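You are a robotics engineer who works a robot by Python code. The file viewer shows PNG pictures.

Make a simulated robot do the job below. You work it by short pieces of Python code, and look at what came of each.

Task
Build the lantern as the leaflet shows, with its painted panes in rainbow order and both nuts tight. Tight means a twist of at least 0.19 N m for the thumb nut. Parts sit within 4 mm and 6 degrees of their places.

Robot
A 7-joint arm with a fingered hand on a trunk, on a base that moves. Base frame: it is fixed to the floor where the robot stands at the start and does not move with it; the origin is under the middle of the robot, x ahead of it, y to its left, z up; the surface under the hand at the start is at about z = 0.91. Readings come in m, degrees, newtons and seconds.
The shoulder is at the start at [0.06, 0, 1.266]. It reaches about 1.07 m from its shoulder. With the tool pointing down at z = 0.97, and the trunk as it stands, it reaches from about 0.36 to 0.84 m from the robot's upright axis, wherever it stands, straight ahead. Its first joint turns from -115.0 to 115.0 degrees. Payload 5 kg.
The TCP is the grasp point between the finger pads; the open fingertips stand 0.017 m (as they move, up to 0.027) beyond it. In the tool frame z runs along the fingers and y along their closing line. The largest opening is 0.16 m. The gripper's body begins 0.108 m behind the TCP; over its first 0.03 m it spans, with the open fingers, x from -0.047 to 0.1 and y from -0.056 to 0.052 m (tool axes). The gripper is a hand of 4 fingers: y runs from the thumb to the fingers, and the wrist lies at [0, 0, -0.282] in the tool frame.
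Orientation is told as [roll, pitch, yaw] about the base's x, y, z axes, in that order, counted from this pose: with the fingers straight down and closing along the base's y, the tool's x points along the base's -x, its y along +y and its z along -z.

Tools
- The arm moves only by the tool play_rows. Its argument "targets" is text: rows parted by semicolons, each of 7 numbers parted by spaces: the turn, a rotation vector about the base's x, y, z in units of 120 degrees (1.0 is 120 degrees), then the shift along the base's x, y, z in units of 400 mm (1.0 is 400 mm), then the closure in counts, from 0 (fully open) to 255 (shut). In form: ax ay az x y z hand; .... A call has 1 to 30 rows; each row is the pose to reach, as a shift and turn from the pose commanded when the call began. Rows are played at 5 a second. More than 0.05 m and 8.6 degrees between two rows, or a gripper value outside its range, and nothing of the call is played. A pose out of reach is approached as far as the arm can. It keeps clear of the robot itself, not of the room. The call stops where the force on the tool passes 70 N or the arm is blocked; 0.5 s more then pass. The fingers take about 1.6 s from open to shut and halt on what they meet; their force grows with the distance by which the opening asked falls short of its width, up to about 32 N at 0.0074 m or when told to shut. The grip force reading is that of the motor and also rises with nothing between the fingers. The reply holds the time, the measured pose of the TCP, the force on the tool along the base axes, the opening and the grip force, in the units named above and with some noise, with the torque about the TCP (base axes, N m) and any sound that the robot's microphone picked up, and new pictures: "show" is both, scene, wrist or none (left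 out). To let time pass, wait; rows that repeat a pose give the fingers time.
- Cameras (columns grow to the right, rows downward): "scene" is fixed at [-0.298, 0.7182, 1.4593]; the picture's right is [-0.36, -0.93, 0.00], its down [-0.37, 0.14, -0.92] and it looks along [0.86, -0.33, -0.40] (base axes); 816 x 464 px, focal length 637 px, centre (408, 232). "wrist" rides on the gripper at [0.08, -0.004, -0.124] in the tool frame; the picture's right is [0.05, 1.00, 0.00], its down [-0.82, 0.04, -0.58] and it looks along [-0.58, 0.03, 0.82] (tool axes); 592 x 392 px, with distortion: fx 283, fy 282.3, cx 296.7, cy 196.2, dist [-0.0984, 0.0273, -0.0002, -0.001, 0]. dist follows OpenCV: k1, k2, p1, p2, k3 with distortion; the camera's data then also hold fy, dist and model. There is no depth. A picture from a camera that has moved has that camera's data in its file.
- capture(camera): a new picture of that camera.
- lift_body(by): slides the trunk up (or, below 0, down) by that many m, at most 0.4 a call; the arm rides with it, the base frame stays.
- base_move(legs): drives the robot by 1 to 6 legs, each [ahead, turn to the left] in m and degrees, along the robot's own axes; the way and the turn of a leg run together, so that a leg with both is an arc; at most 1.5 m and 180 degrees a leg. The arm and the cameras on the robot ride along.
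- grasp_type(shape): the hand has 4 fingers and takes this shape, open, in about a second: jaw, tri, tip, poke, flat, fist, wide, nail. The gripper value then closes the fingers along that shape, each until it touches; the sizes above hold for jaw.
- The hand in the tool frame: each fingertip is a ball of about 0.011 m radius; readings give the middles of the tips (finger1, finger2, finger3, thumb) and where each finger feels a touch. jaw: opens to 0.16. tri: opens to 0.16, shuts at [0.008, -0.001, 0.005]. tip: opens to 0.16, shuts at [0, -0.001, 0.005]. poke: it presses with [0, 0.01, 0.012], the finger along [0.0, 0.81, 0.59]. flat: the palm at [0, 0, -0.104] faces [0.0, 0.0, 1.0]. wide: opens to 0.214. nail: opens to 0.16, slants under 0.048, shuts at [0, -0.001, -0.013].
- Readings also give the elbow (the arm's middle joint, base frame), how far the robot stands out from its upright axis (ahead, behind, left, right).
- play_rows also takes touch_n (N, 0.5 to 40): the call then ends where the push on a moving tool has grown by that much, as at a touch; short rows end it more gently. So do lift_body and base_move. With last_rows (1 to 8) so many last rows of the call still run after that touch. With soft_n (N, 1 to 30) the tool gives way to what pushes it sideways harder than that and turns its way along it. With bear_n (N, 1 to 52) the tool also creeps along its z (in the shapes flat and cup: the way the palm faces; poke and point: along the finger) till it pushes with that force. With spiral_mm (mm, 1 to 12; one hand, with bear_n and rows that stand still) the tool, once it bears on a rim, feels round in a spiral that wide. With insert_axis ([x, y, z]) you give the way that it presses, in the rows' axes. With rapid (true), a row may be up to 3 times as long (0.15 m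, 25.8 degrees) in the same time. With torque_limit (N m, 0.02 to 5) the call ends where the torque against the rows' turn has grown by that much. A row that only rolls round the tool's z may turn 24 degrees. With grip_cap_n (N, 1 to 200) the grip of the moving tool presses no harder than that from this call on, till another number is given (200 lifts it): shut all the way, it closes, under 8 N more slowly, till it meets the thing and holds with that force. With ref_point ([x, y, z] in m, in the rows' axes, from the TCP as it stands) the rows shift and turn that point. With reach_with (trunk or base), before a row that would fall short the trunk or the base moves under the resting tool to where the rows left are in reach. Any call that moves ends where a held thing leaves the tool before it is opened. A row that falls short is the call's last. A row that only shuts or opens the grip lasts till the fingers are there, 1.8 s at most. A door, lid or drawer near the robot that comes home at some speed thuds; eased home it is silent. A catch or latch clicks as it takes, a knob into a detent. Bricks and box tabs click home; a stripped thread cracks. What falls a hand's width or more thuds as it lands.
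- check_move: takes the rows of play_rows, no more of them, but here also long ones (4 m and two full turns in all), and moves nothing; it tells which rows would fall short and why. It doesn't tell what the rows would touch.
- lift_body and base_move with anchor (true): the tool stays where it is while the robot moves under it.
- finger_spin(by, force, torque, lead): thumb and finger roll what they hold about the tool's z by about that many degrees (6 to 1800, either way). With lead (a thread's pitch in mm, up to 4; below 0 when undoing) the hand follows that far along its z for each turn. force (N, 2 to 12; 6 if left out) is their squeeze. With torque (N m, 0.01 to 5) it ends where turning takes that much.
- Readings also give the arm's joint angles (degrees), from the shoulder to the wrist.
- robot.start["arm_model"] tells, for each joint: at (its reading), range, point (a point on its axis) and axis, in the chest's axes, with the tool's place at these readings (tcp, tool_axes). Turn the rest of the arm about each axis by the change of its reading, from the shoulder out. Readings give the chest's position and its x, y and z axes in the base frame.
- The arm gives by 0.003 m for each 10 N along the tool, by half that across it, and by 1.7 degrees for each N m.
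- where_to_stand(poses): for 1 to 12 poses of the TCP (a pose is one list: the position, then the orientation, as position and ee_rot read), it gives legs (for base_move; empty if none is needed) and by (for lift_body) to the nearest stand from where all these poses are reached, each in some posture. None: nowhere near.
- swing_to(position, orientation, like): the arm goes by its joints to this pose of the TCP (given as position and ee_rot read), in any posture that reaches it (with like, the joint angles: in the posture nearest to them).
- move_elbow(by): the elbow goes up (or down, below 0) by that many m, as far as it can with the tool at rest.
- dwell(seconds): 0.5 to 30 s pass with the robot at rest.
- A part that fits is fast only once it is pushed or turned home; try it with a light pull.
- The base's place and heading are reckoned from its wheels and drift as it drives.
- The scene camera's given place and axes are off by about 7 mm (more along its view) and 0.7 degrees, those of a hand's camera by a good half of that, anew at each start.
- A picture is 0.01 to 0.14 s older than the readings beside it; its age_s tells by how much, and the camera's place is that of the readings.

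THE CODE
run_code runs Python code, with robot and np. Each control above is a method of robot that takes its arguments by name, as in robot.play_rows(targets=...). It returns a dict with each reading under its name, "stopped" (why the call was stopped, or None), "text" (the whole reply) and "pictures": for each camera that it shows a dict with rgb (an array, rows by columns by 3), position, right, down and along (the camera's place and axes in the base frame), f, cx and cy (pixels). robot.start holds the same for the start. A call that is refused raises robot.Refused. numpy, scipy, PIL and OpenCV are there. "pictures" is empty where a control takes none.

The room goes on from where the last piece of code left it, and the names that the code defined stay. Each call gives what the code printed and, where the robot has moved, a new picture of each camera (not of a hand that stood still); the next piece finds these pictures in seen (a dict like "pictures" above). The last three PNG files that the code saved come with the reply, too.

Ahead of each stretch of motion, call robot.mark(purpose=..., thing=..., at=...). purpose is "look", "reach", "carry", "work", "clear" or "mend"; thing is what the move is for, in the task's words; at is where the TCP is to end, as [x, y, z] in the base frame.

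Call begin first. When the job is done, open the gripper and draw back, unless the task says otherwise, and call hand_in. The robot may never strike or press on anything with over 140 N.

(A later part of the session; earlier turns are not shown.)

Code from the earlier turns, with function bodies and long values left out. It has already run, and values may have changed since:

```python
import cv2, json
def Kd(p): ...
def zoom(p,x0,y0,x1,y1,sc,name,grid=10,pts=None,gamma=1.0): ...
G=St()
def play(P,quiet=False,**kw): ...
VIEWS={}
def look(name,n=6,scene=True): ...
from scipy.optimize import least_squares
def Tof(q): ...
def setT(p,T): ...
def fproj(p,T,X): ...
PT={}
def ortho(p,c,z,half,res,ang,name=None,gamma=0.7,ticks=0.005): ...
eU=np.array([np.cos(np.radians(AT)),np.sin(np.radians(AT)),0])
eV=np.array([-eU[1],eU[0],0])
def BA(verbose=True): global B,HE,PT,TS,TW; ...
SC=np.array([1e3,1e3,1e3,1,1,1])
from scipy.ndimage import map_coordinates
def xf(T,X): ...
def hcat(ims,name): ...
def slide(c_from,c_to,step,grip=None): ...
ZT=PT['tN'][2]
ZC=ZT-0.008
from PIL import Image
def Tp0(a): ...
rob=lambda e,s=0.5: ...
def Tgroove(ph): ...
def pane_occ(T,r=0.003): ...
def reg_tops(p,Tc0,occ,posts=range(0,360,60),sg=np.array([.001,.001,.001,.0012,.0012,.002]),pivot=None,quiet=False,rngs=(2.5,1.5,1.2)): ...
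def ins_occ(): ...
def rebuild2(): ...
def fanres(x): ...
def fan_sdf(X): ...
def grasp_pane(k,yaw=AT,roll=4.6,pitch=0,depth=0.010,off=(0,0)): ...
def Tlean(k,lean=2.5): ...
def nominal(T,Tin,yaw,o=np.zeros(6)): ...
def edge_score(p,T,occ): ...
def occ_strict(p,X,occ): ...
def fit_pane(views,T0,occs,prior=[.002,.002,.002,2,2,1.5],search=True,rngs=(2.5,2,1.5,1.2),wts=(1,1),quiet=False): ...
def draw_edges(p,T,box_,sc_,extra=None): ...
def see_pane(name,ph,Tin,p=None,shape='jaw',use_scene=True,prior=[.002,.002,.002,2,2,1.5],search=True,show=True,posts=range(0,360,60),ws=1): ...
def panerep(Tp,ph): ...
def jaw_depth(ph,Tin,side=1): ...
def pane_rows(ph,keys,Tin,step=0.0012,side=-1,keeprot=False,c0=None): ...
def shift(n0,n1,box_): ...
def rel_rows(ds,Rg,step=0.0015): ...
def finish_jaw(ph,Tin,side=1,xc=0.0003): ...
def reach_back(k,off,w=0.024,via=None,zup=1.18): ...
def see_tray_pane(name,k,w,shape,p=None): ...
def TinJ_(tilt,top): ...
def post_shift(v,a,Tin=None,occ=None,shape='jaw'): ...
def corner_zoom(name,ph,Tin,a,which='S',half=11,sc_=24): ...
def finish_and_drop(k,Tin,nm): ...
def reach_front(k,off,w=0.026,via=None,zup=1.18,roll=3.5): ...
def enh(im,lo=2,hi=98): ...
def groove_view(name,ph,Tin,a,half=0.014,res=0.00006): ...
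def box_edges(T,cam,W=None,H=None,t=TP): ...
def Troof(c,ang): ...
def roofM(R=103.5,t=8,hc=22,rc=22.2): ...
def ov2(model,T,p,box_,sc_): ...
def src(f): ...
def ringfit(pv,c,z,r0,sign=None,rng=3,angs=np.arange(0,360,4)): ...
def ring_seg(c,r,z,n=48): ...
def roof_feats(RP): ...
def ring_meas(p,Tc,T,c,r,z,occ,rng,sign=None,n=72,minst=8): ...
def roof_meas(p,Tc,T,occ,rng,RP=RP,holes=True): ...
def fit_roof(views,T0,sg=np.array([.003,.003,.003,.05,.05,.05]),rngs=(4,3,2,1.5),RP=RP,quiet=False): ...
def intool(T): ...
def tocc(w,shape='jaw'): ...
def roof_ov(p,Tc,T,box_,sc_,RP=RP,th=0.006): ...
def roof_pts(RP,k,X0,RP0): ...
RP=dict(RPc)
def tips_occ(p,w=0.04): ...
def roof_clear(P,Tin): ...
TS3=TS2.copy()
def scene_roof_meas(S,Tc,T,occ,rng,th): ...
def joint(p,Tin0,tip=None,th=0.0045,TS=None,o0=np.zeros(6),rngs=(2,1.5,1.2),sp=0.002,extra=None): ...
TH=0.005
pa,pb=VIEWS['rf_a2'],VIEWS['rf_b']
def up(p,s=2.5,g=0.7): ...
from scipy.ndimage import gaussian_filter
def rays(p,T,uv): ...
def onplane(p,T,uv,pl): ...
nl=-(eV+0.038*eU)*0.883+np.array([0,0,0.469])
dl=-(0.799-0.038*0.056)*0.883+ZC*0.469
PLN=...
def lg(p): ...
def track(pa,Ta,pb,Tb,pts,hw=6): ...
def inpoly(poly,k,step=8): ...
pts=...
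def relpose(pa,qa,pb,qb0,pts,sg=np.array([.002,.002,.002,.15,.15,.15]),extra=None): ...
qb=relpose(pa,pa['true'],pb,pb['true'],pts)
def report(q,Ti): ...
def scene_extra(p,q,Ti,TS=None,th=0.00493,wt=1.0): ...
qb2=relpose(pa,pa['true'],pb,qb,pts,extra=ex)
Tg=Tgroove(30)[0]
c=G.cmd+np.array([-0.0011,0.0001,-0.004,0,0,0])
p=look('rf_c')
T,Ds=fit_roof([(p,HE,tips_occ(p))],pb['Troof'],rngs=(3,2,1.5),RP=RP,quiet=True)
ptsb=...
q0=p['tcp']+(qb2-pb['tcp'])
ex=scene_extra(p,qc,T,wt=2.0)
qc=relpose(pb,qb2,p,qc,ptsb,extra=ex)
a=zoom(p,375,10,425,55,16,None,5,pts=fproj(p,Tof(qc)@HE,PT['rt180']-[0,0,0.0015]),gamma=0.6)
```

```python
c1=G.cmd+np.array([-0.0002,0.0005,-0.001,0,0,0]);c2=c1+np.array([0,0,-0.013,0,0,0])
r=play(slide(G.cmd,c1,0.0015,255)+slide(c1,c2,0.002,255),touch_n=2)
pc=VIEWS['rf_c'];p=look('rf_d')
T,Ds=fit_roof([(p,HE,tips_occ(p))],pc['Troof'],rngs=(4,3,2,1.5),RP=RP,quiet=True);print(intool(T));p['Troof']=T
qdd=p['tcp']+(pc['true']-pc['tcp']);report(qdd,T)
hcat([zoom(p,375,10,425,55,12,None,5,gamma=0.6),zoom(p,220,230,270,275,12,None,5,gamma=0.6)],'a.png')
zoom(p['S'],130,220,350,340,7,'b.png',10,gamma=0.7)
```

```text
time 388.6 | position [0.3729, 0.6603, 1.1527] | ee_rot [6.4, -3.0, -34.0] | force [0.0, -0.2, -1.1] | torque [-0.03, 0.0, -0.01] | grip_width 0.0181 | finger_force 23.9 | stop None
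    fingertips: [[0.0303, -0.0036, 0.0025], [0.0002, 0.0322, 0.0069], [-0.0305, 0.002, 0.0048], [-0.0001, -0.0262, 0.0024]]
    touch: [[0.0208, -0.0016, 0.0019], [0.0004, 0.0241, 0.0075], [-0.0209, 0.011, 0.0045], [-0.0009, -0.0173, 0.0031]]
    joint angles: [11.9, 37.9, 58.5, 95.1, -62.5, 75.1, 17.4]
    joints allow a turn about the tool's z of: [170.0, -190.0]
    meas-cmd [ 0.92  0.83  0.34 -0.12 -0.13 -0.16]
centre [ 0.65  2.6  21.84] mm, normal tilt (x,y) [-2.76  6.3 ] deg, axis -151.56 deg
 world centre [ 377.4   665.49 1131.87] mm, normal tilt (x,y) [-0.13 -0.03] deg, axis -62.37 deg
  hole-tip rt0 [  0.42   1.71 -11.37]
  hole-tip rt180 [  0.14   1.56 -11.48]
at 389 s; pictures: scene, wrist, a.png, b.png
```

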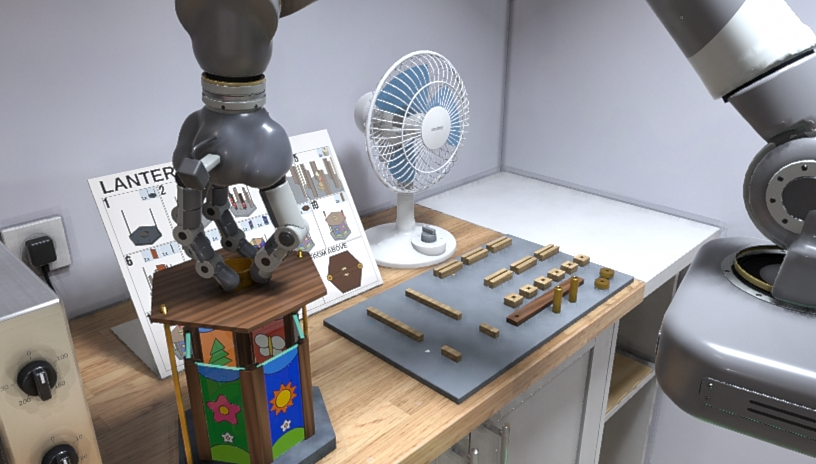

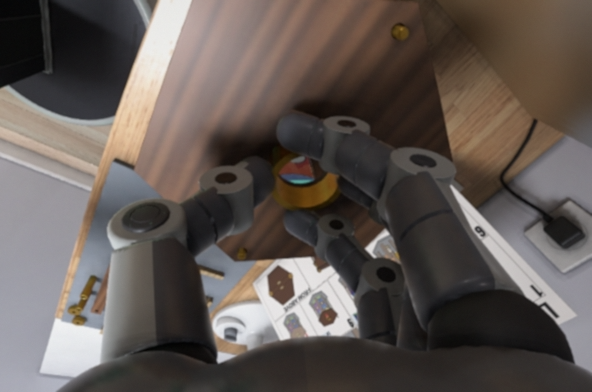

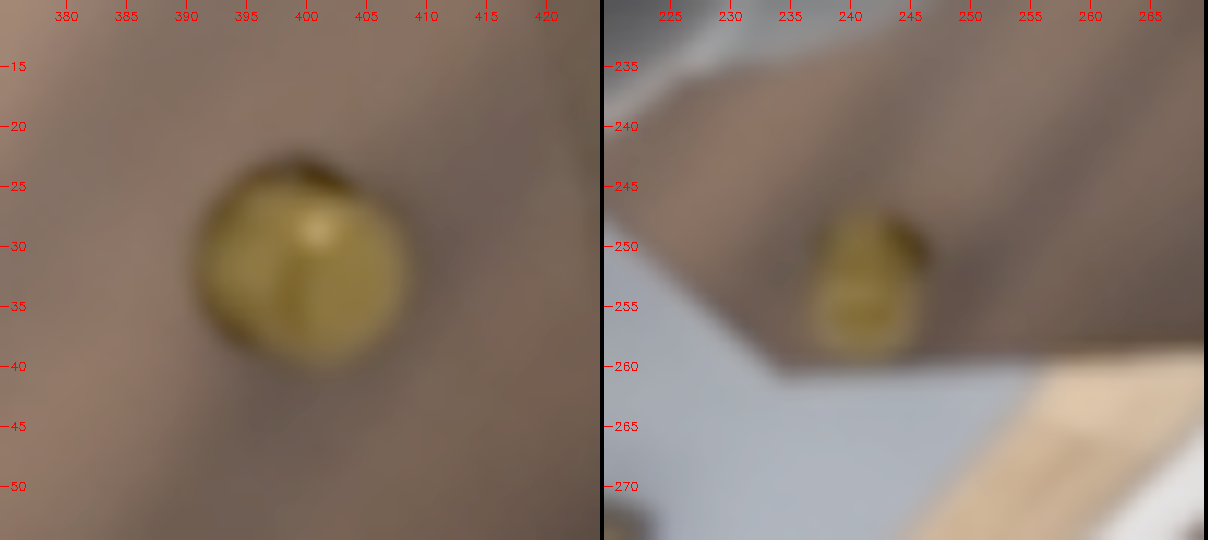

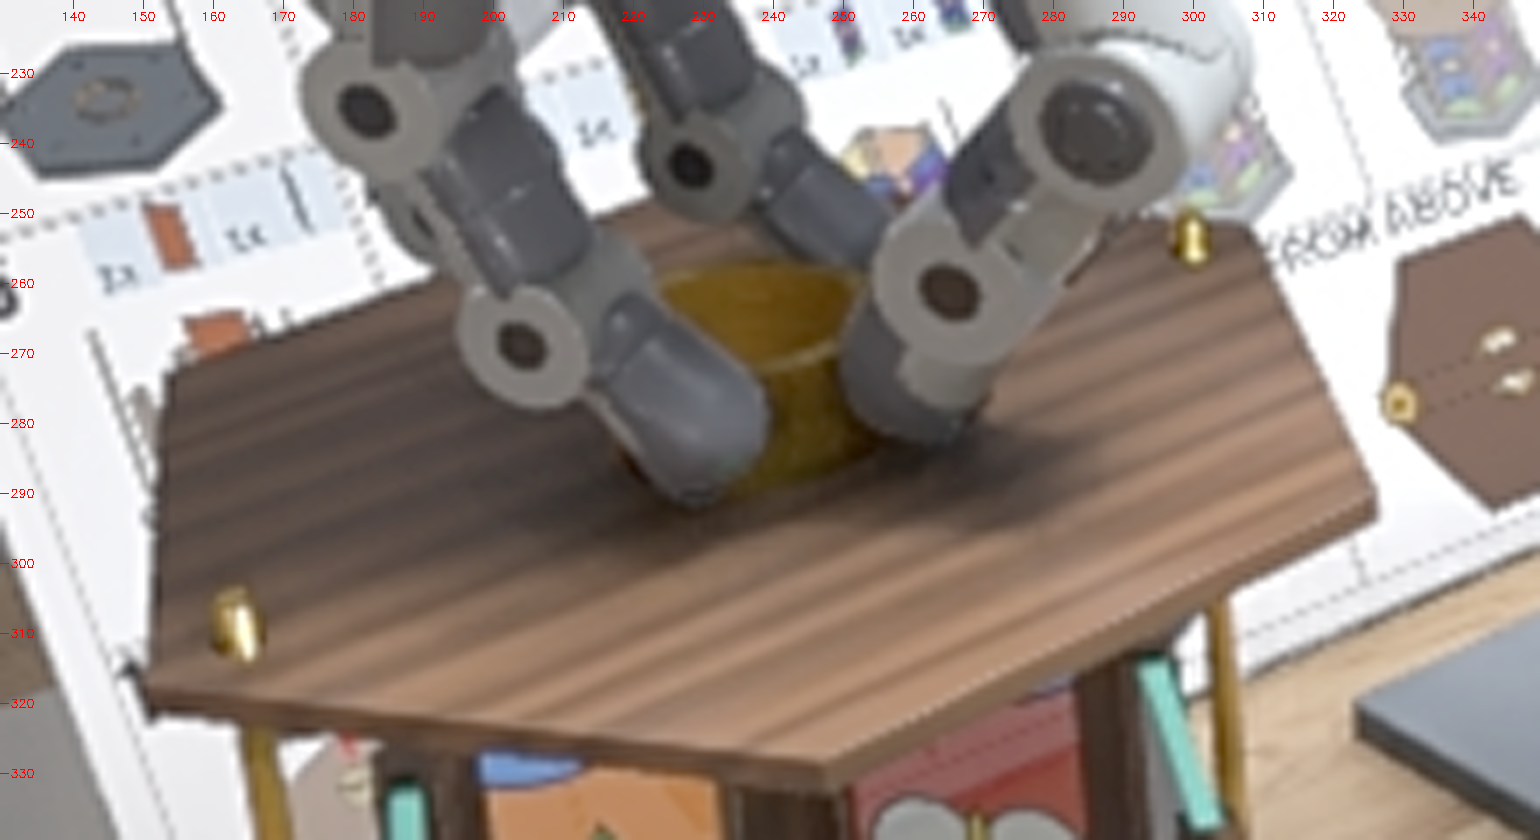

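```python
c1=G.cmd+np.array([-0.0002,-0.0005,-0.058,0,0,0]);c2=c1+np.array([0,0,-0.009,0,0,0])
r=play(slide(G.cmd,c1,0.005,255)+slide(c1,c2,0.0015,255),touch_n=3)
print(r['text'].split('\n')[0:7])
pd_=VIEWS['rf_d'];p=look('rf_e')
T,Ds=fit_roof([(p,HE,tips_occ(p))],pd_['Troof'],rngs=(4,3,2,1.5),RP=RP,quiet=True);print(intool(T));p['Troof']=T
Tt,Ti=joint(p,T,None,th=TH,o0=np.array([0.001,0,0.0003,0,0,0]),sp=0.001)
print('underside - post tops',((Tt@Ti)[2,3]-TH-B[2]-0.1325)*1e3)
zoom(p['S'],130,240,350,420,6,'b.png',10,gamma=0.7)
```

```text
time 389.7 | position [0.3731, 0.6594, 1.1471] | ee_rot [6.5, -2.9, -34.1] | force [1.7, -1.0, 0.8] | torque [0.0, -0.03, -0.01] | grip_width 0.0181 | finger_force 24.1 | stop stopped in row 3: the force on the tool changed by as much as was asked; the commanded pose now lies on the row's line, as far along as the tool got
    fingertips: [[0.0302, -0.0041, 0.001], [0.0, 0.0313, 0.0065], [-0.0305, 0.002, 0.0048], [-0.0001, -0.0269, 0.0032]]
    touch: [[0.0212, -0.0028, 0.0009], [0.0011, 0.0235, 0.0062], [-0.0223, 0.0106, 0.0037], [-0.001, -0.0171, 0.004]]
    joint angles: [11.7, 38.0, 58.1, 95.5, -62.5, 74.3, 18.0]
    joints allow a turn about the tool's z of: [170.0, -190.0]
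    stopped in row 3: the force on the tool changed by as much as was asked; the commanded pose now lies on the row's line, as far along as the tool got
    meas-cmd [0. 0. 0. 0. 0. 0.]
['time: 389.7', 'position: [0.3731, 0.6594, 1.1471]', 'ee_rot: [6.5, -2.9, -34.1]', 'force: [1.7, -1.0, 0.8]', 'torque: [0.0, -0.03, -0.01]', 'grip_width: 0.0181', 'finger_force: 24.1']
centre [ 1.1   2.38 21.89] mm, normal tilt (x,y) [-4.54  4.69] deg, axis -151.52 deg
true-tcp [1.72 0.57 0.31 0.   0.03 0.01] th 5.09 [('t0', 1, -0.08), ('t1', 11, -0.09), ('t2', 12, -0.2), ('t3', 36, -0.07), ('b3', 34, 0.02), ('t4', 32, -0.03), ('b4', 29, 0.1), ('t5', 12, -0.53)]
 in hand centre [ 1.07  2.38 21.88] mm, normal tilt (x,y) [-4.57  4.68] deg, axis -151.52 deg
 world centre [ 377.53  663.98 1125.91] mm, normal tilt (x,y) [ 0.41 -2.45] deg, axis -62.14 deg
  hole-tip rt0 [  0.78   0.64 -21.13]
  hole-tip rt180 [ -0.04   0.04 -13.82]
underside - post tops 57.72436985047607
at 390 s; pictures: scene, wrist, b.png
```

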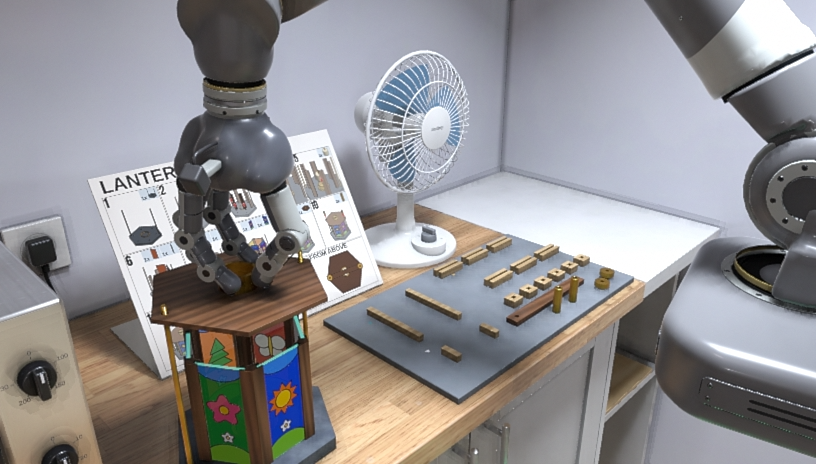

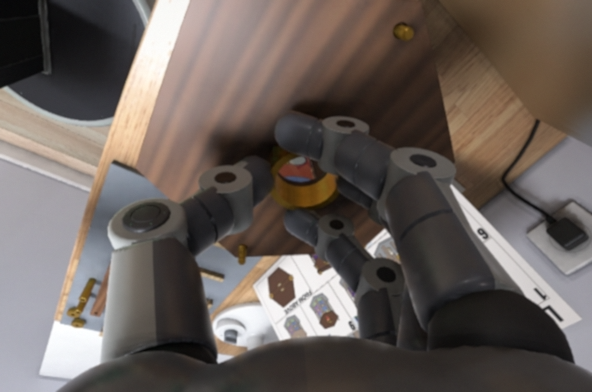

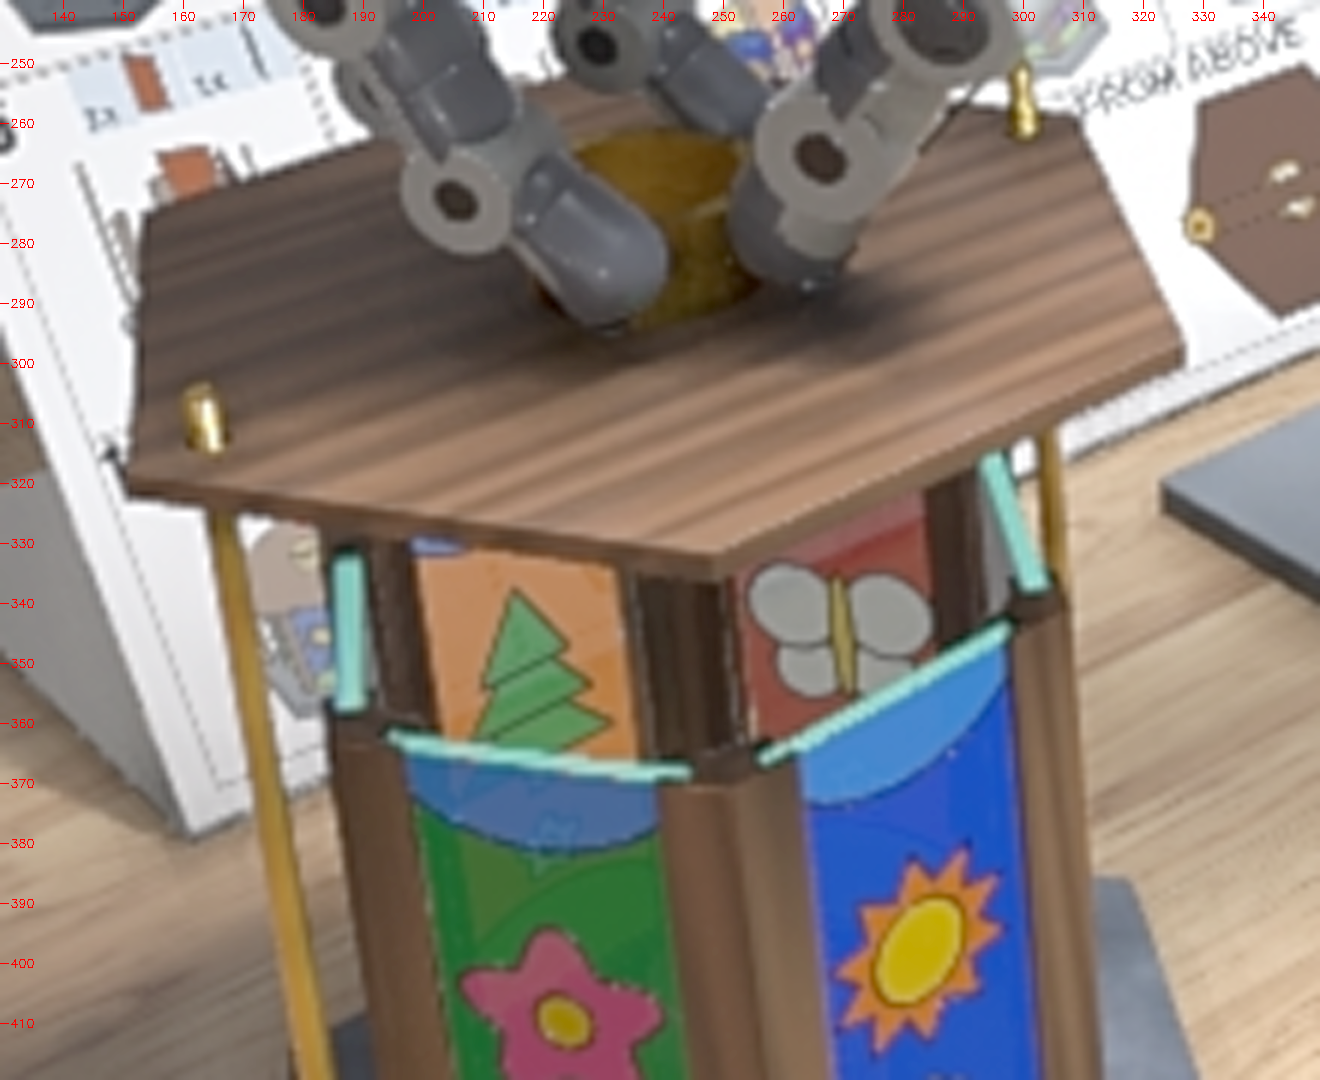

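```python
pc,pd_,pe=VIEWS['rf_c'],VIEWS['rf_d'],VIEWS['rf_e']
ptsc=[(u+1,v+2,k) for u,v,k in ptsb]
for p in(pd_,pe):
    q0=p['tcp']+(pc['true']-pc['tcp']);q_=relpose(pc,pc['true'],p,q0,ptsc);q_=relpose(pc,pc['true'],p,q_,ptsc);report(q_,p['Troof']);p['true']=q_
    print(((q_-p['tcp'])*SC).round(2))
ims=[]
for p in(pd_,pe):
    Tc=Tof(p['true'])@HE
    for k,bx in(('rt180',(380,12,420,52)),('rt0',(222,232,262,272))):
        a=roof_ov(p,HE,p['Troof'],bx,11,RP,th=0)
        A,_=ring_seg(PT[k][:2],0.003,B[7]-0.0015,20)
        for u,v in fproj(p,Tc,A): cv2.circle(a,(int((u-bx[0]+.5)*11),int((v-bx[1]+.5)*11)),1,(255,0,0),-1)
        ims.append(a)
hcat(ims,'a.png')
```

```text
{'counter': 137, 'fan': 2, 'floor': 15, 'leaf': 73, 'tray': 4, 'wall': 4}
d [-0.18 -1.33 -0.3  -0.    0.02  0.01] sd [0.06 0.06 0.07 0.01 0.01 0.01] kinds {'counter': np.float64(-0.0), 'fan': np.float64(-0.1), 'floor': np.float64(0.0), 'leaf': np.float64(-0.1), 'tray': np.float64(0.0), 'wall': np.float64(1.1)} rms 0.79
{'counter': 136, 'fan': 2, 'floor': 15, 'leaf': 73, 'tray': 4, 'wall': 4}
d [-0. -0.  0.  0.  0. -0.] sd [0.06 0.06 0.07 0.01 0.01 0.01] kinds {'counter': np.float64(-0.0), 'fan': np.float64(-0.1), 'floor': np.float64(0.0), 'leaf': np.float64(-0.0), 'tray': np.float64(0.0), 'wall': np.float64(1.1)} rms 0.77
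 world centre [ 377.22  664.16 1131.57] mm, normal tilt (x,y) [-0.11 -0.04] deg, axis -62.36 deg
  hole-tip rt0 [  0.24   0.39 -11.7 ]
  hole-tip rt180 [ -0.05   0.23 -11.76]
[ 1.16 -0.07  0.29  0.01  0.17 -0.04]
{'counter': 137, 'fan': 2, 'floor': 15, 'leaf': 71, 'tray': 4, 'wall': 4}
d [-0.11 -0.76  0.3  -0.04 -0.07  0.02] sd [0.06 0.06 0.08 0.01 0.01 0.01] kinds {'counter': np.float64(-0.1), 'fan': np.float64(-0.1), 'floor': np.float64(0.0), 'leaf': np.float64(0.0), 'tray': np.float64(0.2), 'wall': np.float64(1.1)} rms 0.8
{'counter': 137, 'fan': 2, 'floor': 15, 'leaf': 71, 'tray': 4, 'wall': 4}
d [ 0. -0.  0. -0.  0. -0.] sd [0.06 0.06 0.08 0.01 0.01 0.01] kinds {'counter': np.float64(-0.1), 'fan': np.float64(-0.1), 'floor': np.float64(0.0), 'leaf': np.float64(-0.0), 'tray': np.float64(0.2), 'wall': np.float64(1.1)} rms 0.79
 world centre [ 377.03  663.9  1126.49] mm, normal tilt (x,y) [ 0.46 -2.45] deg, axis -62.20 deg
  hole-tip rt0 [  0.19   0.52 -20.49]
  hole-tip rt180 [ -0.48  -0.   -13.11]
[ 1.23  0.5   0.89 -0.03  0.08 -0.04]
at 390 s; pictures: a.png
```

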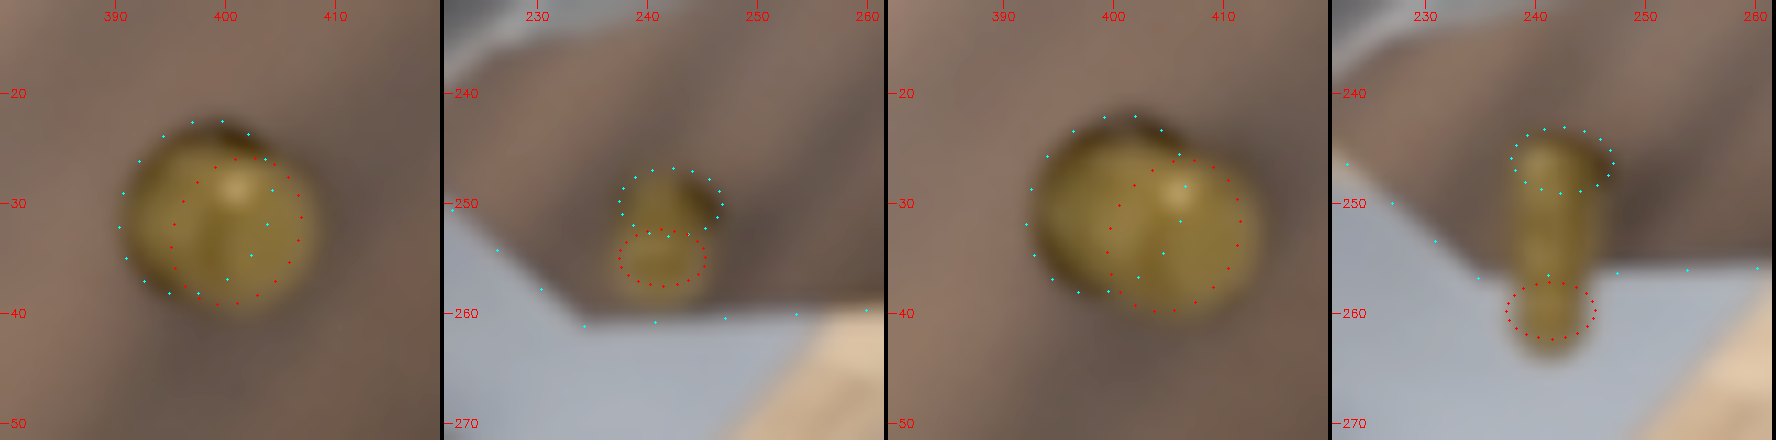

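```python
c1=G.cmd+np.array([0.0006,-0.0004,-0.0005,0,0,-0.25]);c2=c1+np.array([0,0,-0.016,0,0,0])
r=play([np.r_[c1,255]]+slide(c1,c2,0.003,255),touch_n=3.5)
def trk(name,prev,pts):
    pp=VIEWS[prev];p=look(name)
    T,Ds=fit_roof([(p,HE,tips_occ(p))],pp['Troof'],rngs=(5,4,3,2,1.5),RP=RP,quiet=True);print(intool(T));p['Troof']=T
    q0=p['tcp']+(pp['true']-pp['tcp']);q_=relpose(pp,pp['true'],p,q0,pts);q_=relpose(pp,pp['true'],p,q_,pts);report(q_,T);p['true']=q_;G.true=q_;G.o=q_-G.cmd
    return p
ptse=[(u+(3 if u>400 else -3),v+6,k) for u,v,k in ptsb if v<322]
p=trk('rf_f','rf_e',ptse)
hcat([roof_ov(p,HE,p['Troof'],bx,11,RP,th=0) for bx in((385,12,435,57),(217,235,267,280))],'a.png')
```

```text
time 390.9 | position [0.3727, 0.6591, 1.145] | ee_rot [6.6, -2.8, -34.1] | force [-0.1, -1.1, -0.6] | torque [0.02, 0.02, -0.02] | grip_width 0.0184 | finger_force 23.8 | stop stopped in row 4: the force on the tool changed by as much as was asked; the commanded pose now lies on the row's line, as far along as the tool got
    fingertips: [[0.0302, -0.0041, 0.001], [0.0, 0.0313, 0.0065], [-0.0305, 0.002, 0.0048], [-0.0001, -0.0269, 0.0032]]
    touch: [[0.0215, -0.0029, 0.002], [0.0011, 0.0235, 0.0065], [-0.0222, 0.0094, 0.0057], [-0.0009, -0.0165, 0.0042]]
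    joint angles: [11.7, 38.1, 57.9, 95.6, -62.4, 74.0, 18.0]
    joints allow a turn about the tool's z of: [170.0, -190.0]
    stopped in row 4: the force on the tool changed by as much as was asked; the commanded pose now lies on the row's line, as far along as the tool got
    meas-cmd [0. 0. 0. 0. 0. 0.]
centre [ 1.45  2.44 21.76] mm, normal tilt (x,y) [-5.49  4.44] deg, axis -151.52 deg
{'counter': 142, 'fan': 1, 'floor': 15, 'leaf': 73, 'tray': 4, 'wall': 4}
d [ 0.96 -0.04  0.43 -0.09 -0.03  0.04] sd [0.05 0.05 0.04 0.01 0.01 0.01] kinds {'counter': np.float64(0.0), 'fan': np.float64(0.2), 'floor': np.float64(-0.6), 'leaf': np.float64(-0.2), 'tray': np.float64(0.0), 'wall': np.float64(1.0)} rms 0.6
{'counter': 142, 'fan': 1, 'floor': 15, 'leaf': 73, 'tray': 4, 'wall': 4}
d [ 0.  0.  0. -0.  0. -0.] sd [0.05 0.05 0.04 0.01 0.01 0.01] kinds {'counter': np.float64(0.0), 'fan': np.float64(0.2), 'floor': np.float64(-0.6), 'leaf': np.float64(-0.2), 'tray': np.float64(0.0), 'wall': np.float64(1.0)} rms 0.6
 world centre [ 377.28  663.83 1124.93] mm, normal tilt (x,y) [ 1.15 -3.21] deg, axis -62.05 deg
  hole-tip rt0 [  0.55   0.7  -23.58]
  hole-tip rt180 [ -0.44  -0.18 -13.12]
at 391 s; pictures: scene, wrist, a.png
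```

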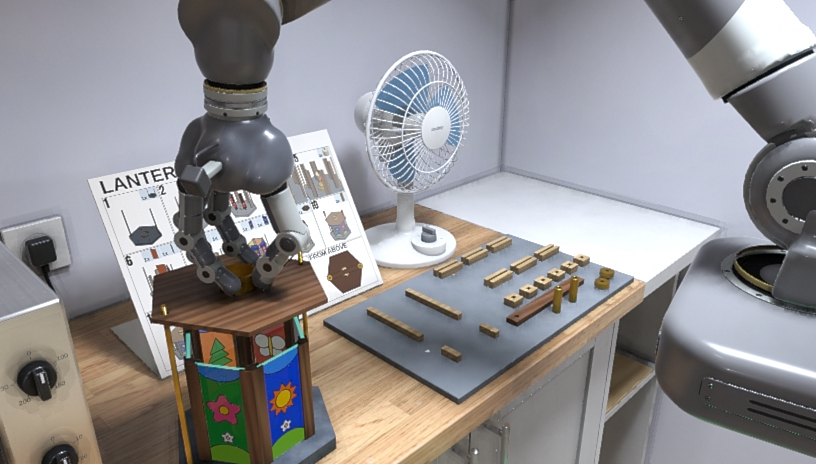

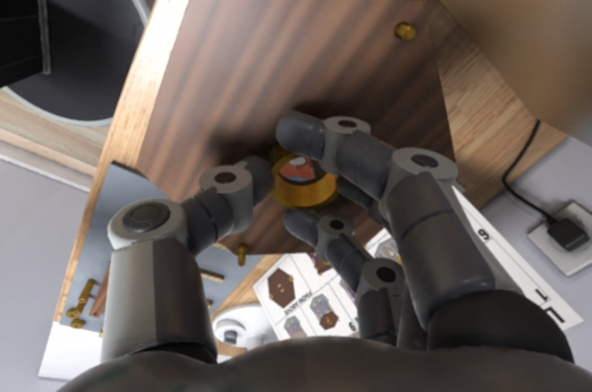

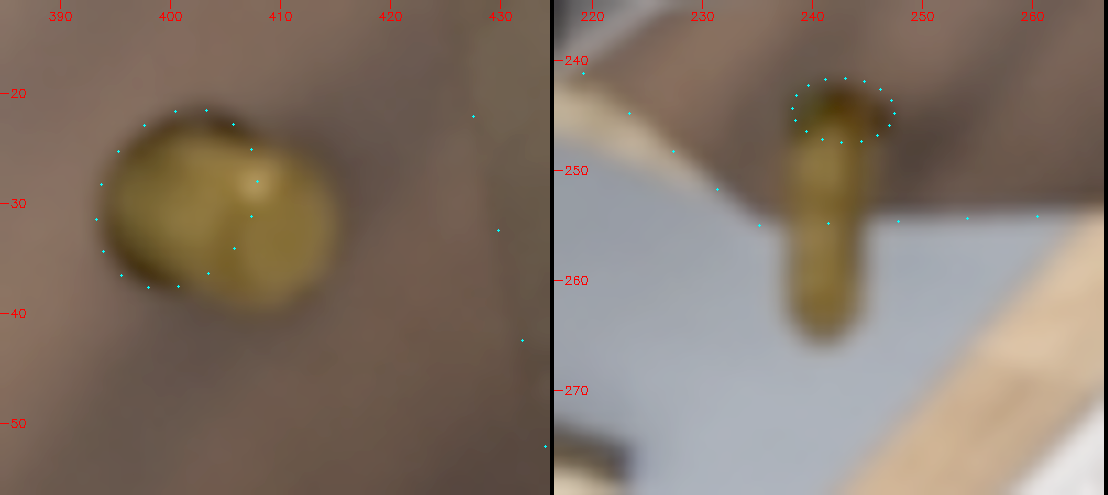

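```python
p=VIEWS['rf_f'];pf=look('rf_f2',16)
ims=[]
for k in('rf_d','rf_e','rf_f2'):
    q=VIEWS[k];ref=q if 'true' in q else p
    Tw=Tof(ref['true'])@ref['Troof'];h=xf(Tw,np.array([[-B[6],0,0]]))[0]
    ims.append(enh(ortho(setT(q,Tof(ref['true'])@HE),h,h[2],0.009,0.000033,0,gamma=0.8,ticks=0),1,99.5))
    a=ims[-1];c_=len(a)//2;cv2.circle(a,(c_,c_),int(3.6/0.033),(0,255,255),1);cv2.drawMarker(a,(c_,c_),(0,255,255),cv2.MARKER_CROSS,15,1)
    # model rod: base circle and tip circle projected onto this plane
    C=(Tof(ref['true'])@HE)[:3,3]
    for z,col in((h[2],(255,0,0)),(B[7],(0,255,0))):
        X=np.r_[PT['rt180'][:2],z];Y=C+(X-C)*(h[2]-C[2])/(z-C[2]);cv2.circle(a,(int(c_+(Y[0]-h[0])/0.000033),int(c_-(Y[1]-h[1])/0.000033)),int(3.0/0.033*(h[2]-C[2])/(z-C[2])),col,1)
hcat(ims,'a.png')
S=pf['S'];Tw=Tof(p['true'])@p['Troof']
hcat([roof_ov(S,TS3,Tw,(148,298,183,338),20,RP,th=TH),roof_ov(S,TS3,Tw,(283,240,318,280),20,RP,th=TH)],'b.png')
```

```text
at 391 s; pictures: a.png, b.png
```

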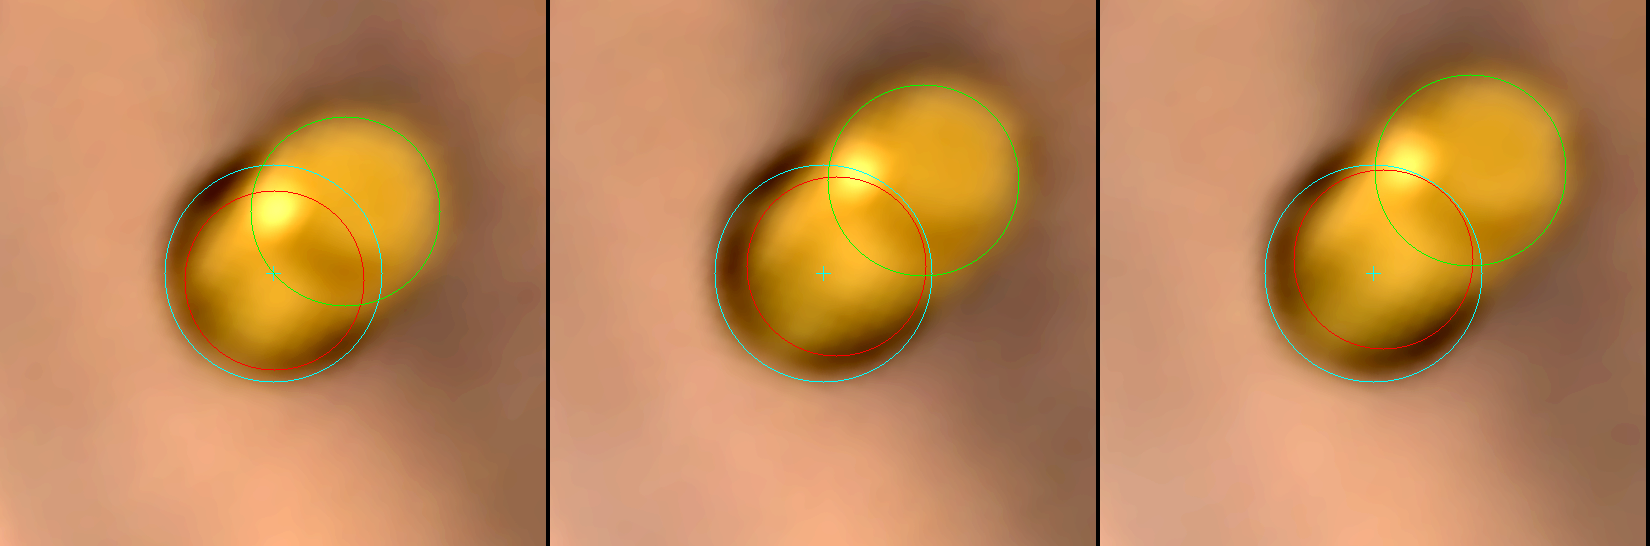

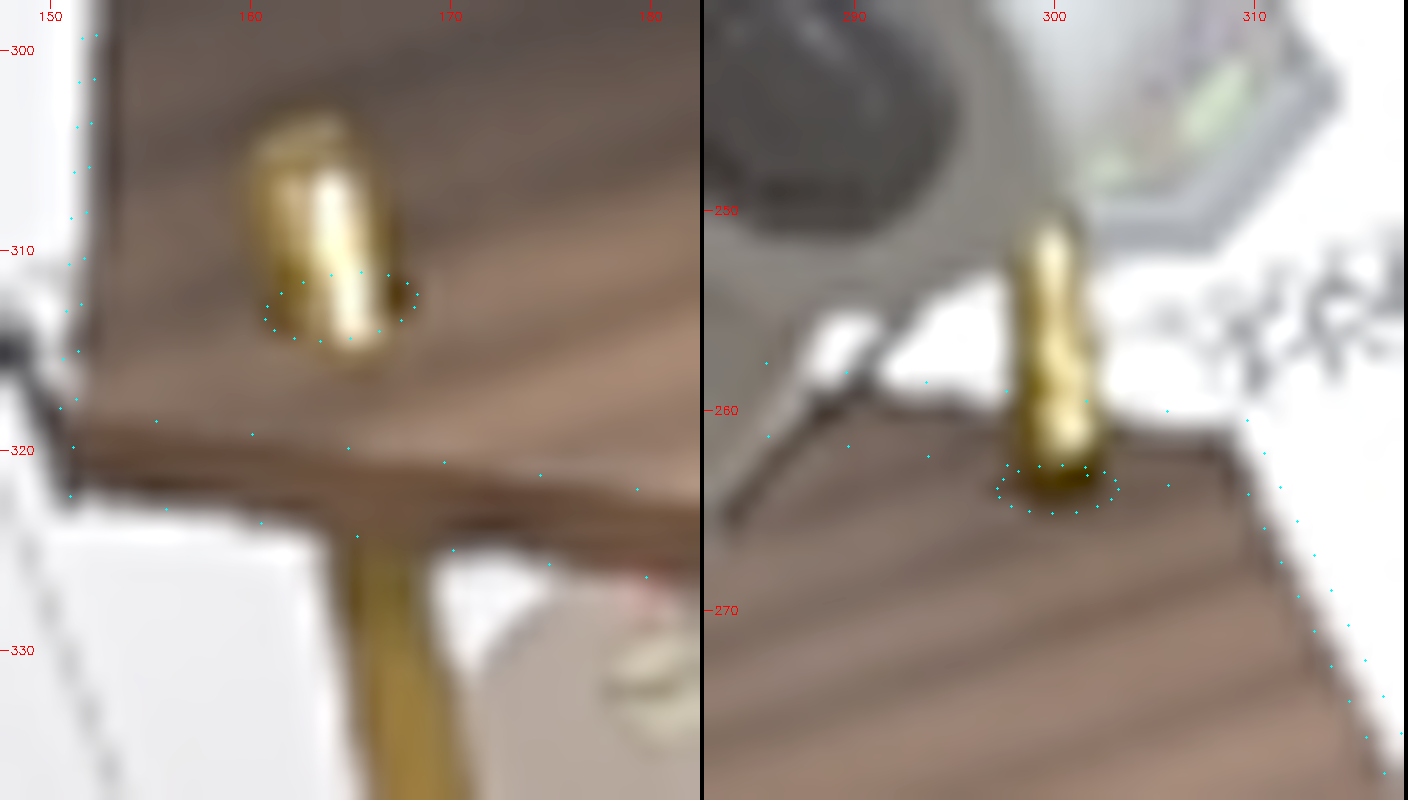

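```python
robot.mark(purpose='mend',thing='roof',at=[float(B[0]),float(B[1]),1.09])
c0=G.cmd.copy()
rows=[np.r_[c0+np.array([0.0,0.0,-0.0002,0,0,-0.15])*i,255] for i in(1,2,3,4)]
r=play(rows)
p=trk('rf_h','rf_f',ptse)
def holeview(q):
    Tw=Tof(q['true'])@q['Troof'];h=xf(Tw,np.array([[-B[6],0,0]]))[0]
    a=enh(ortho(setT(q,Tof(q['true'])@HE),h,h[2],0.009,0.000033,0,gamma=0.8,ticks=0),1,99.5)
    c_=len(a)//2;cv2.circle(a,(c_,c_),int(3.6/0.033),(0,255,255),1);return a
hcat([holeview(VIEWS['rf_f']),holeview(p)],'a.png')
```

```text
time 391.8 | position [0.3723, 0.6586, 1.1446] | ee_rot [6.5, -2.9, -34.6] | force [-0.1, -0.1, -0.5] | torque [0.05, -0.01, 0.01] | grip_width 0.0184 | finger_force 23.6 | stop None
    fingertips: [[0.0301, -0.0029, 0.0017], [0.0, 0.0313, 0.0065], [-0.0305, 0.002, 0.0048], [-0.0001, -0.0269, 0.0032]]
    touch: [[0.0203, -0.003, 0.003], [0.0006, 0.0239, 0.0062], [-0.0217, 0.0102, 0.0042], [-0.001, -0.0176, 0.0041]]
    joint angles: [11.8, 38.0, 57.9, 95.8, -62.2, 73.8, 18.6]
    joints allow a turn about the tool's z of: [170.0, -190.0]
    meas-cmd [-0.4 -0.5  0.4 -0.1 -0.1  0.1]
centre [ 1.53  2.51 21.72] mm, normal tilt (x,y) [-5.69  4.37] deg, axis -151.61 deg
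{'counter': 138, 'fan': 1, 'floor': 18, 'leaf': 73, 'tray': 4, 'wall': 3}
d [-0.07 -0.09  0.02  0.12  0.15 -0.01] sd [0.05 0.04 0.04 0.01 0.01 0.  ] kinds {'counter': np.float64(0.0), 'fan': np.float64(-0.0), 'floor': np.float64(0.5), 'leaf': np.float64(-0.1), 'tray': np.float64(-0.0), 'wall': np.float64(0.2)} rms 0.82
{'counter': 138, 'fan': 1, 'floor': 18, 'leaf': 73, 'tray': 4, 'wall': 3}
d [ 0.  0.  0. -0.  0. -0.] sd [0.05 0.04 0.04 0.01 0.01 0.  ] kinds {'counter': np.float64(0.0), 'fan': np.float64(-0.0), 'floor': np.float64(0.5), 'leaf': np.float64(-0.1), 'tray': np.float64(-0.0), 'wall': np.float64(0.1)} rms 0.81
 world centre [ 376.81  663.34 1124.59] mm, normal tilt (x,y) [ 1.28 -3.43] deg, axis -62.45 deg
  hole-tip rt0 [ -0.49  -0.04 -24.33]
  hole-tip rt180 [ -0.37  -0.39 -13.06]
at 392 s; pictures: scene, wrist, a.png
```

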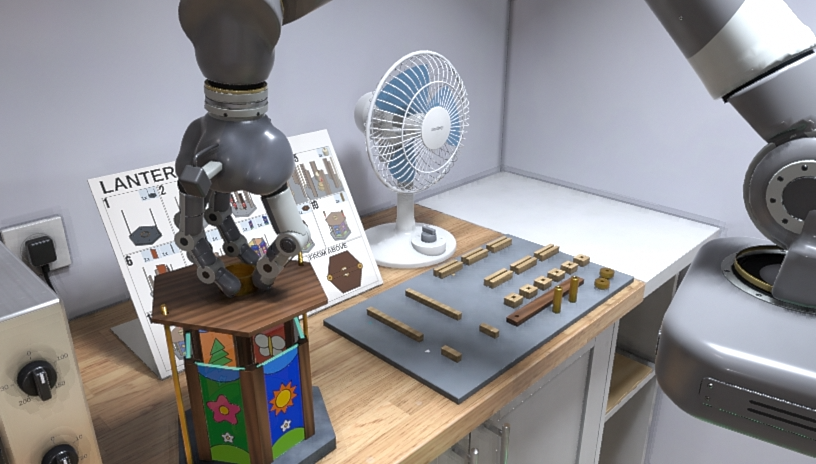

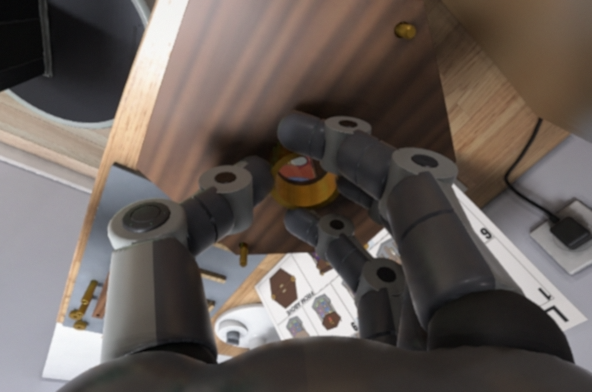

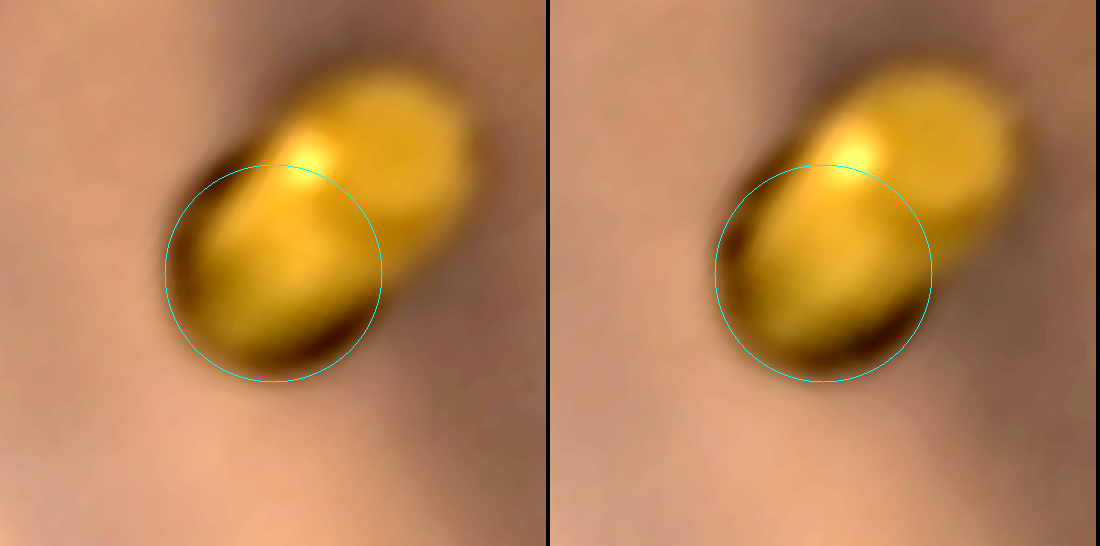

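```python
c0=G.cmd.copy()
rows=[np.r_[c0+np.array([0.00022,0.0002,-0.0001,0,0,0])*i,255] for i in(1,2,3)]
r=play(rows)
p=trk('rf_i','rf_h',ptse)
hcat([holeview(VIEWS['rf_h']),holeview(p)],'a.png')
```

```text
time 392.7 | position [0.3731, 0.6589, 1.1447] | ee_rot [6.4, -2.9, -34.6] | force [-0.6, -0.5, -1.5] | torque [-0.03, 0.0, 0.01] | grip_width 0.0187 | finger_force 23.9 | stop None
    fingertips: [[0.0301, -0.0029, 0.0017], [0.0, 0.0313, 0.0065], [-0.0305, 0.002, 0.0048], [-0.0001, -0.0269, 0.0032]]
    touch: [[0.0213, -0.0031, 0.0027], [0.0007, 0.0239, 0.0055], [-0.0203, 0.0104, 0.0045], [-0.0008, -0.016, 0.0039]]
    joint angles: [11.6, 38.2, 57.7, 95.5, -62.4, 74.0, 18.6]
    joints allow a turn about the tool's z of: [170.0, -190.0]
    meas-cmd [-0.26 -0.8   0.8  -0.2  -0.1   0.1 ]
centre [ 1.24  2.37 21.92] mm, normal tilt (x,y) [-4.79  4.58] deg, axis -151.75 deg
{'counter': 142, 'fan': 1, 'floor': 15, 'leaf': 73, 'tray': 4, 'wall': 4}
d [-0.13  0.76 -0.71  0.03 -0.04 -0.02] sd [0.05 0.05 0.04 0.01 0.01 0.  ] kinds {'counter': np.float64(0.1), 'fan': np.float64(0.4), 'floor': np.float64(-0.4), 'leaf': np.float64(-0.5), 'tray': np.float64(-0.0), 'wall': np.float64(0.9)} rms 0.69
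{'counter': 142, 'fan': 1, 'floor': 15, 'leaf': 73, 'tray': 4, 'wall': 4}
d [-0. -0. -0.  0. -0.  0.] sd [0.05 0.05 0.04 0.01 0.01 0.  ] kinds {'counter': np.float64(0.1), 'fan': np.float64(0.4), 'floor': np.float64(-0.3), 'leaf': np.float64(-0.5), 'tray': np.float64(-0.0), 'wall': np.float64(0.9)} rms 0.68
 world centre [ 377.66  664.11 1123.77] mm, normal tilt (x,y) [ 0.66 -2.67] deg, axis -62.44 deg
  hole-tip rt0 [  0.46   0.59 -23.66]
  hole-tip rt180 [  0.48   0.38 -15.38]
at 393 s; pictures: scene, wrist, a.png
```

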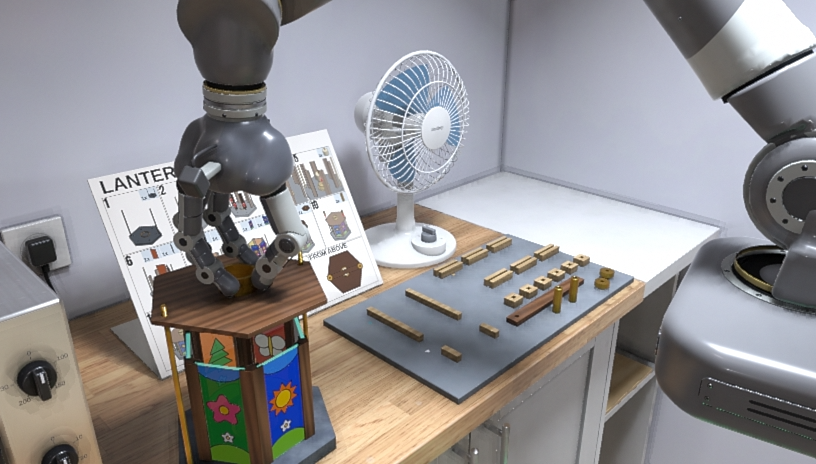

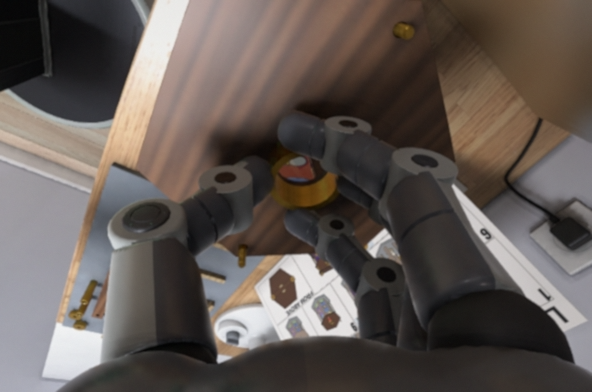

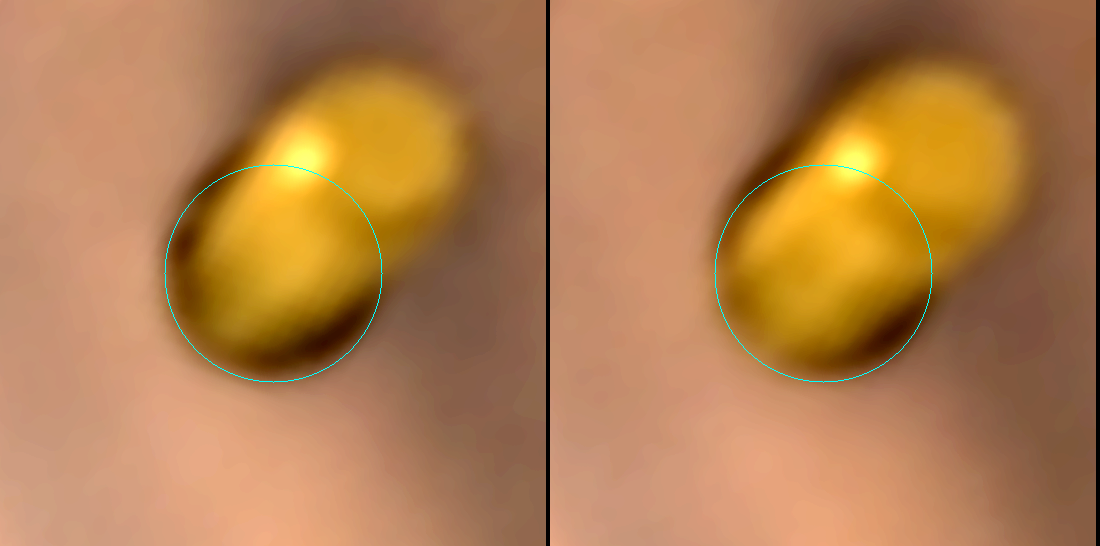

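```python
robot.mark(purpose='carry',thing='roof',at=[float(B[0]),float(B[1]),1.09])
c1=G.cmd+np.array([-0.0004,-0.0004,-0.008,0,0,0]);c2=c1+np.array([0,0,-0.041,0,0,0]);c3=c2+np.array([0,0,-0.009,0,0,0])
r=play(slide(G.cmd,c1,0.004,255)+slide(c1,c2,0.005,255)+slide(c2,c3,0.0015,255),touch_n=4.5)
pp=VIEWS['rf_i'];p=look('rf_j')
T,Ds=fit_roof([(p,HE,tips_occ(p))],pp['Troof'],rngs=(7,5,4,3,2,1.5),RP=RP);print(intool(T));p['Troof']=T
Tt,Ti=joint(p,T,None,th=TH,o0=np.array([0.001,0.0005,0.0003,0,0,0]),sp=0.001,rngs=(3,2,1.5,1.2))
print('underside - post tops',((Tt@Ti)[2,3]-TH-B[2]-0.1325)*1e3)
Image.fromarray(roof_ov(p['S'],TS3,Tt@Ti,(130,240,350,420),6,RP,th=TH)).save('b.png')
```

```text
time 396.7 | position [0.3727, 0.6592, 1.0893] | ee_rot [6.3, -2.9, -34.6] | force [0.6, -0.2, 0.0] | torque [-0.12, 0.02, -0.01] | grip_width 0.0183 | finger_force 23.8 | stop stopped in row 18: the force on the tool changed by as much as was asked; the commanded pose now lies on the row's line, as far along as the tool got
    fingertips: [[0.0301, -0.0029, 0.0017], [0.0, 0.0313, 0.0065], [-0.03, 0.0032, 0.006], [-0.0001, -0.0258, 0.0035]]
    touch: [[0.0209, -0.0025, 0.0018], [0.0015, 0.0245, 0.0064], [-0.0209, 0.0104, 0.0037], [-0.0008, -0.0166, 0.0036]]
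    joint angles: [9.5, 41.7, 54.2, 98.2, -64.2, 67.7, 23.8]
    joints allow a turn about the tool's z of: [270.0, -200.0]
    stopped in row 18: the force on the tool changed by as much as was asked; the commanded pose now lies on the row's line, as far along as the tool got
    meas-cmd [0. 0. 0. 0. 0. 0.]
roof [0.38 0.25 0.42] [-0.51 -2.18  0.23]
   {'e0': (30, -0.04, 0.11), 'e2': (49, -0.0, 0.09), 'e4': (77, -0.02, 0.11), 'e5': (17, -0.02, 0.09), 'ro': (21, 0.23, 0.33), 'ri': (31, -0.45, 0.55), 'h0': (20, -0.1, 0.44), 'h1': (17, -0.09, 0.18)}
centre [ 0.76  2.45 21.55] mm, normal tilt (x,y) [-3.1   6.05] deg, axis -152.23 deg
true-tcp [ 2.05  0.3   0.82 -0.03  0.02  0.01] th 5.05 [('t0', 4, -0.12), ('t1', 9, -0.01), ('t2', 15, -0.21), ('t3', 36, -0.08), ('b3', 34, 0.24), ('t4', 32, 0.01), ('b4', 32, -0.11), ('t5', 13, -0.55)]
 in hand centre [ 0.76  2.47 21.55] mm, normal tilt (x,y) [-3.12  6.1 ] deg, axis -152.24 deg
 world centre [ 377.73  663.29 1068.96] mm, normal tilt (x,y) [ 0.11 -0.26] deg, axis -62.18 deg
  hole-tip rt0 [  0.98  -0.34 -74.83]
  hole-tip rt180 [  0.19  -0.76 -73.94]
underside - post tops 0.7704407177945849
at 397 s; pictures: scene, wrist, b.png
```

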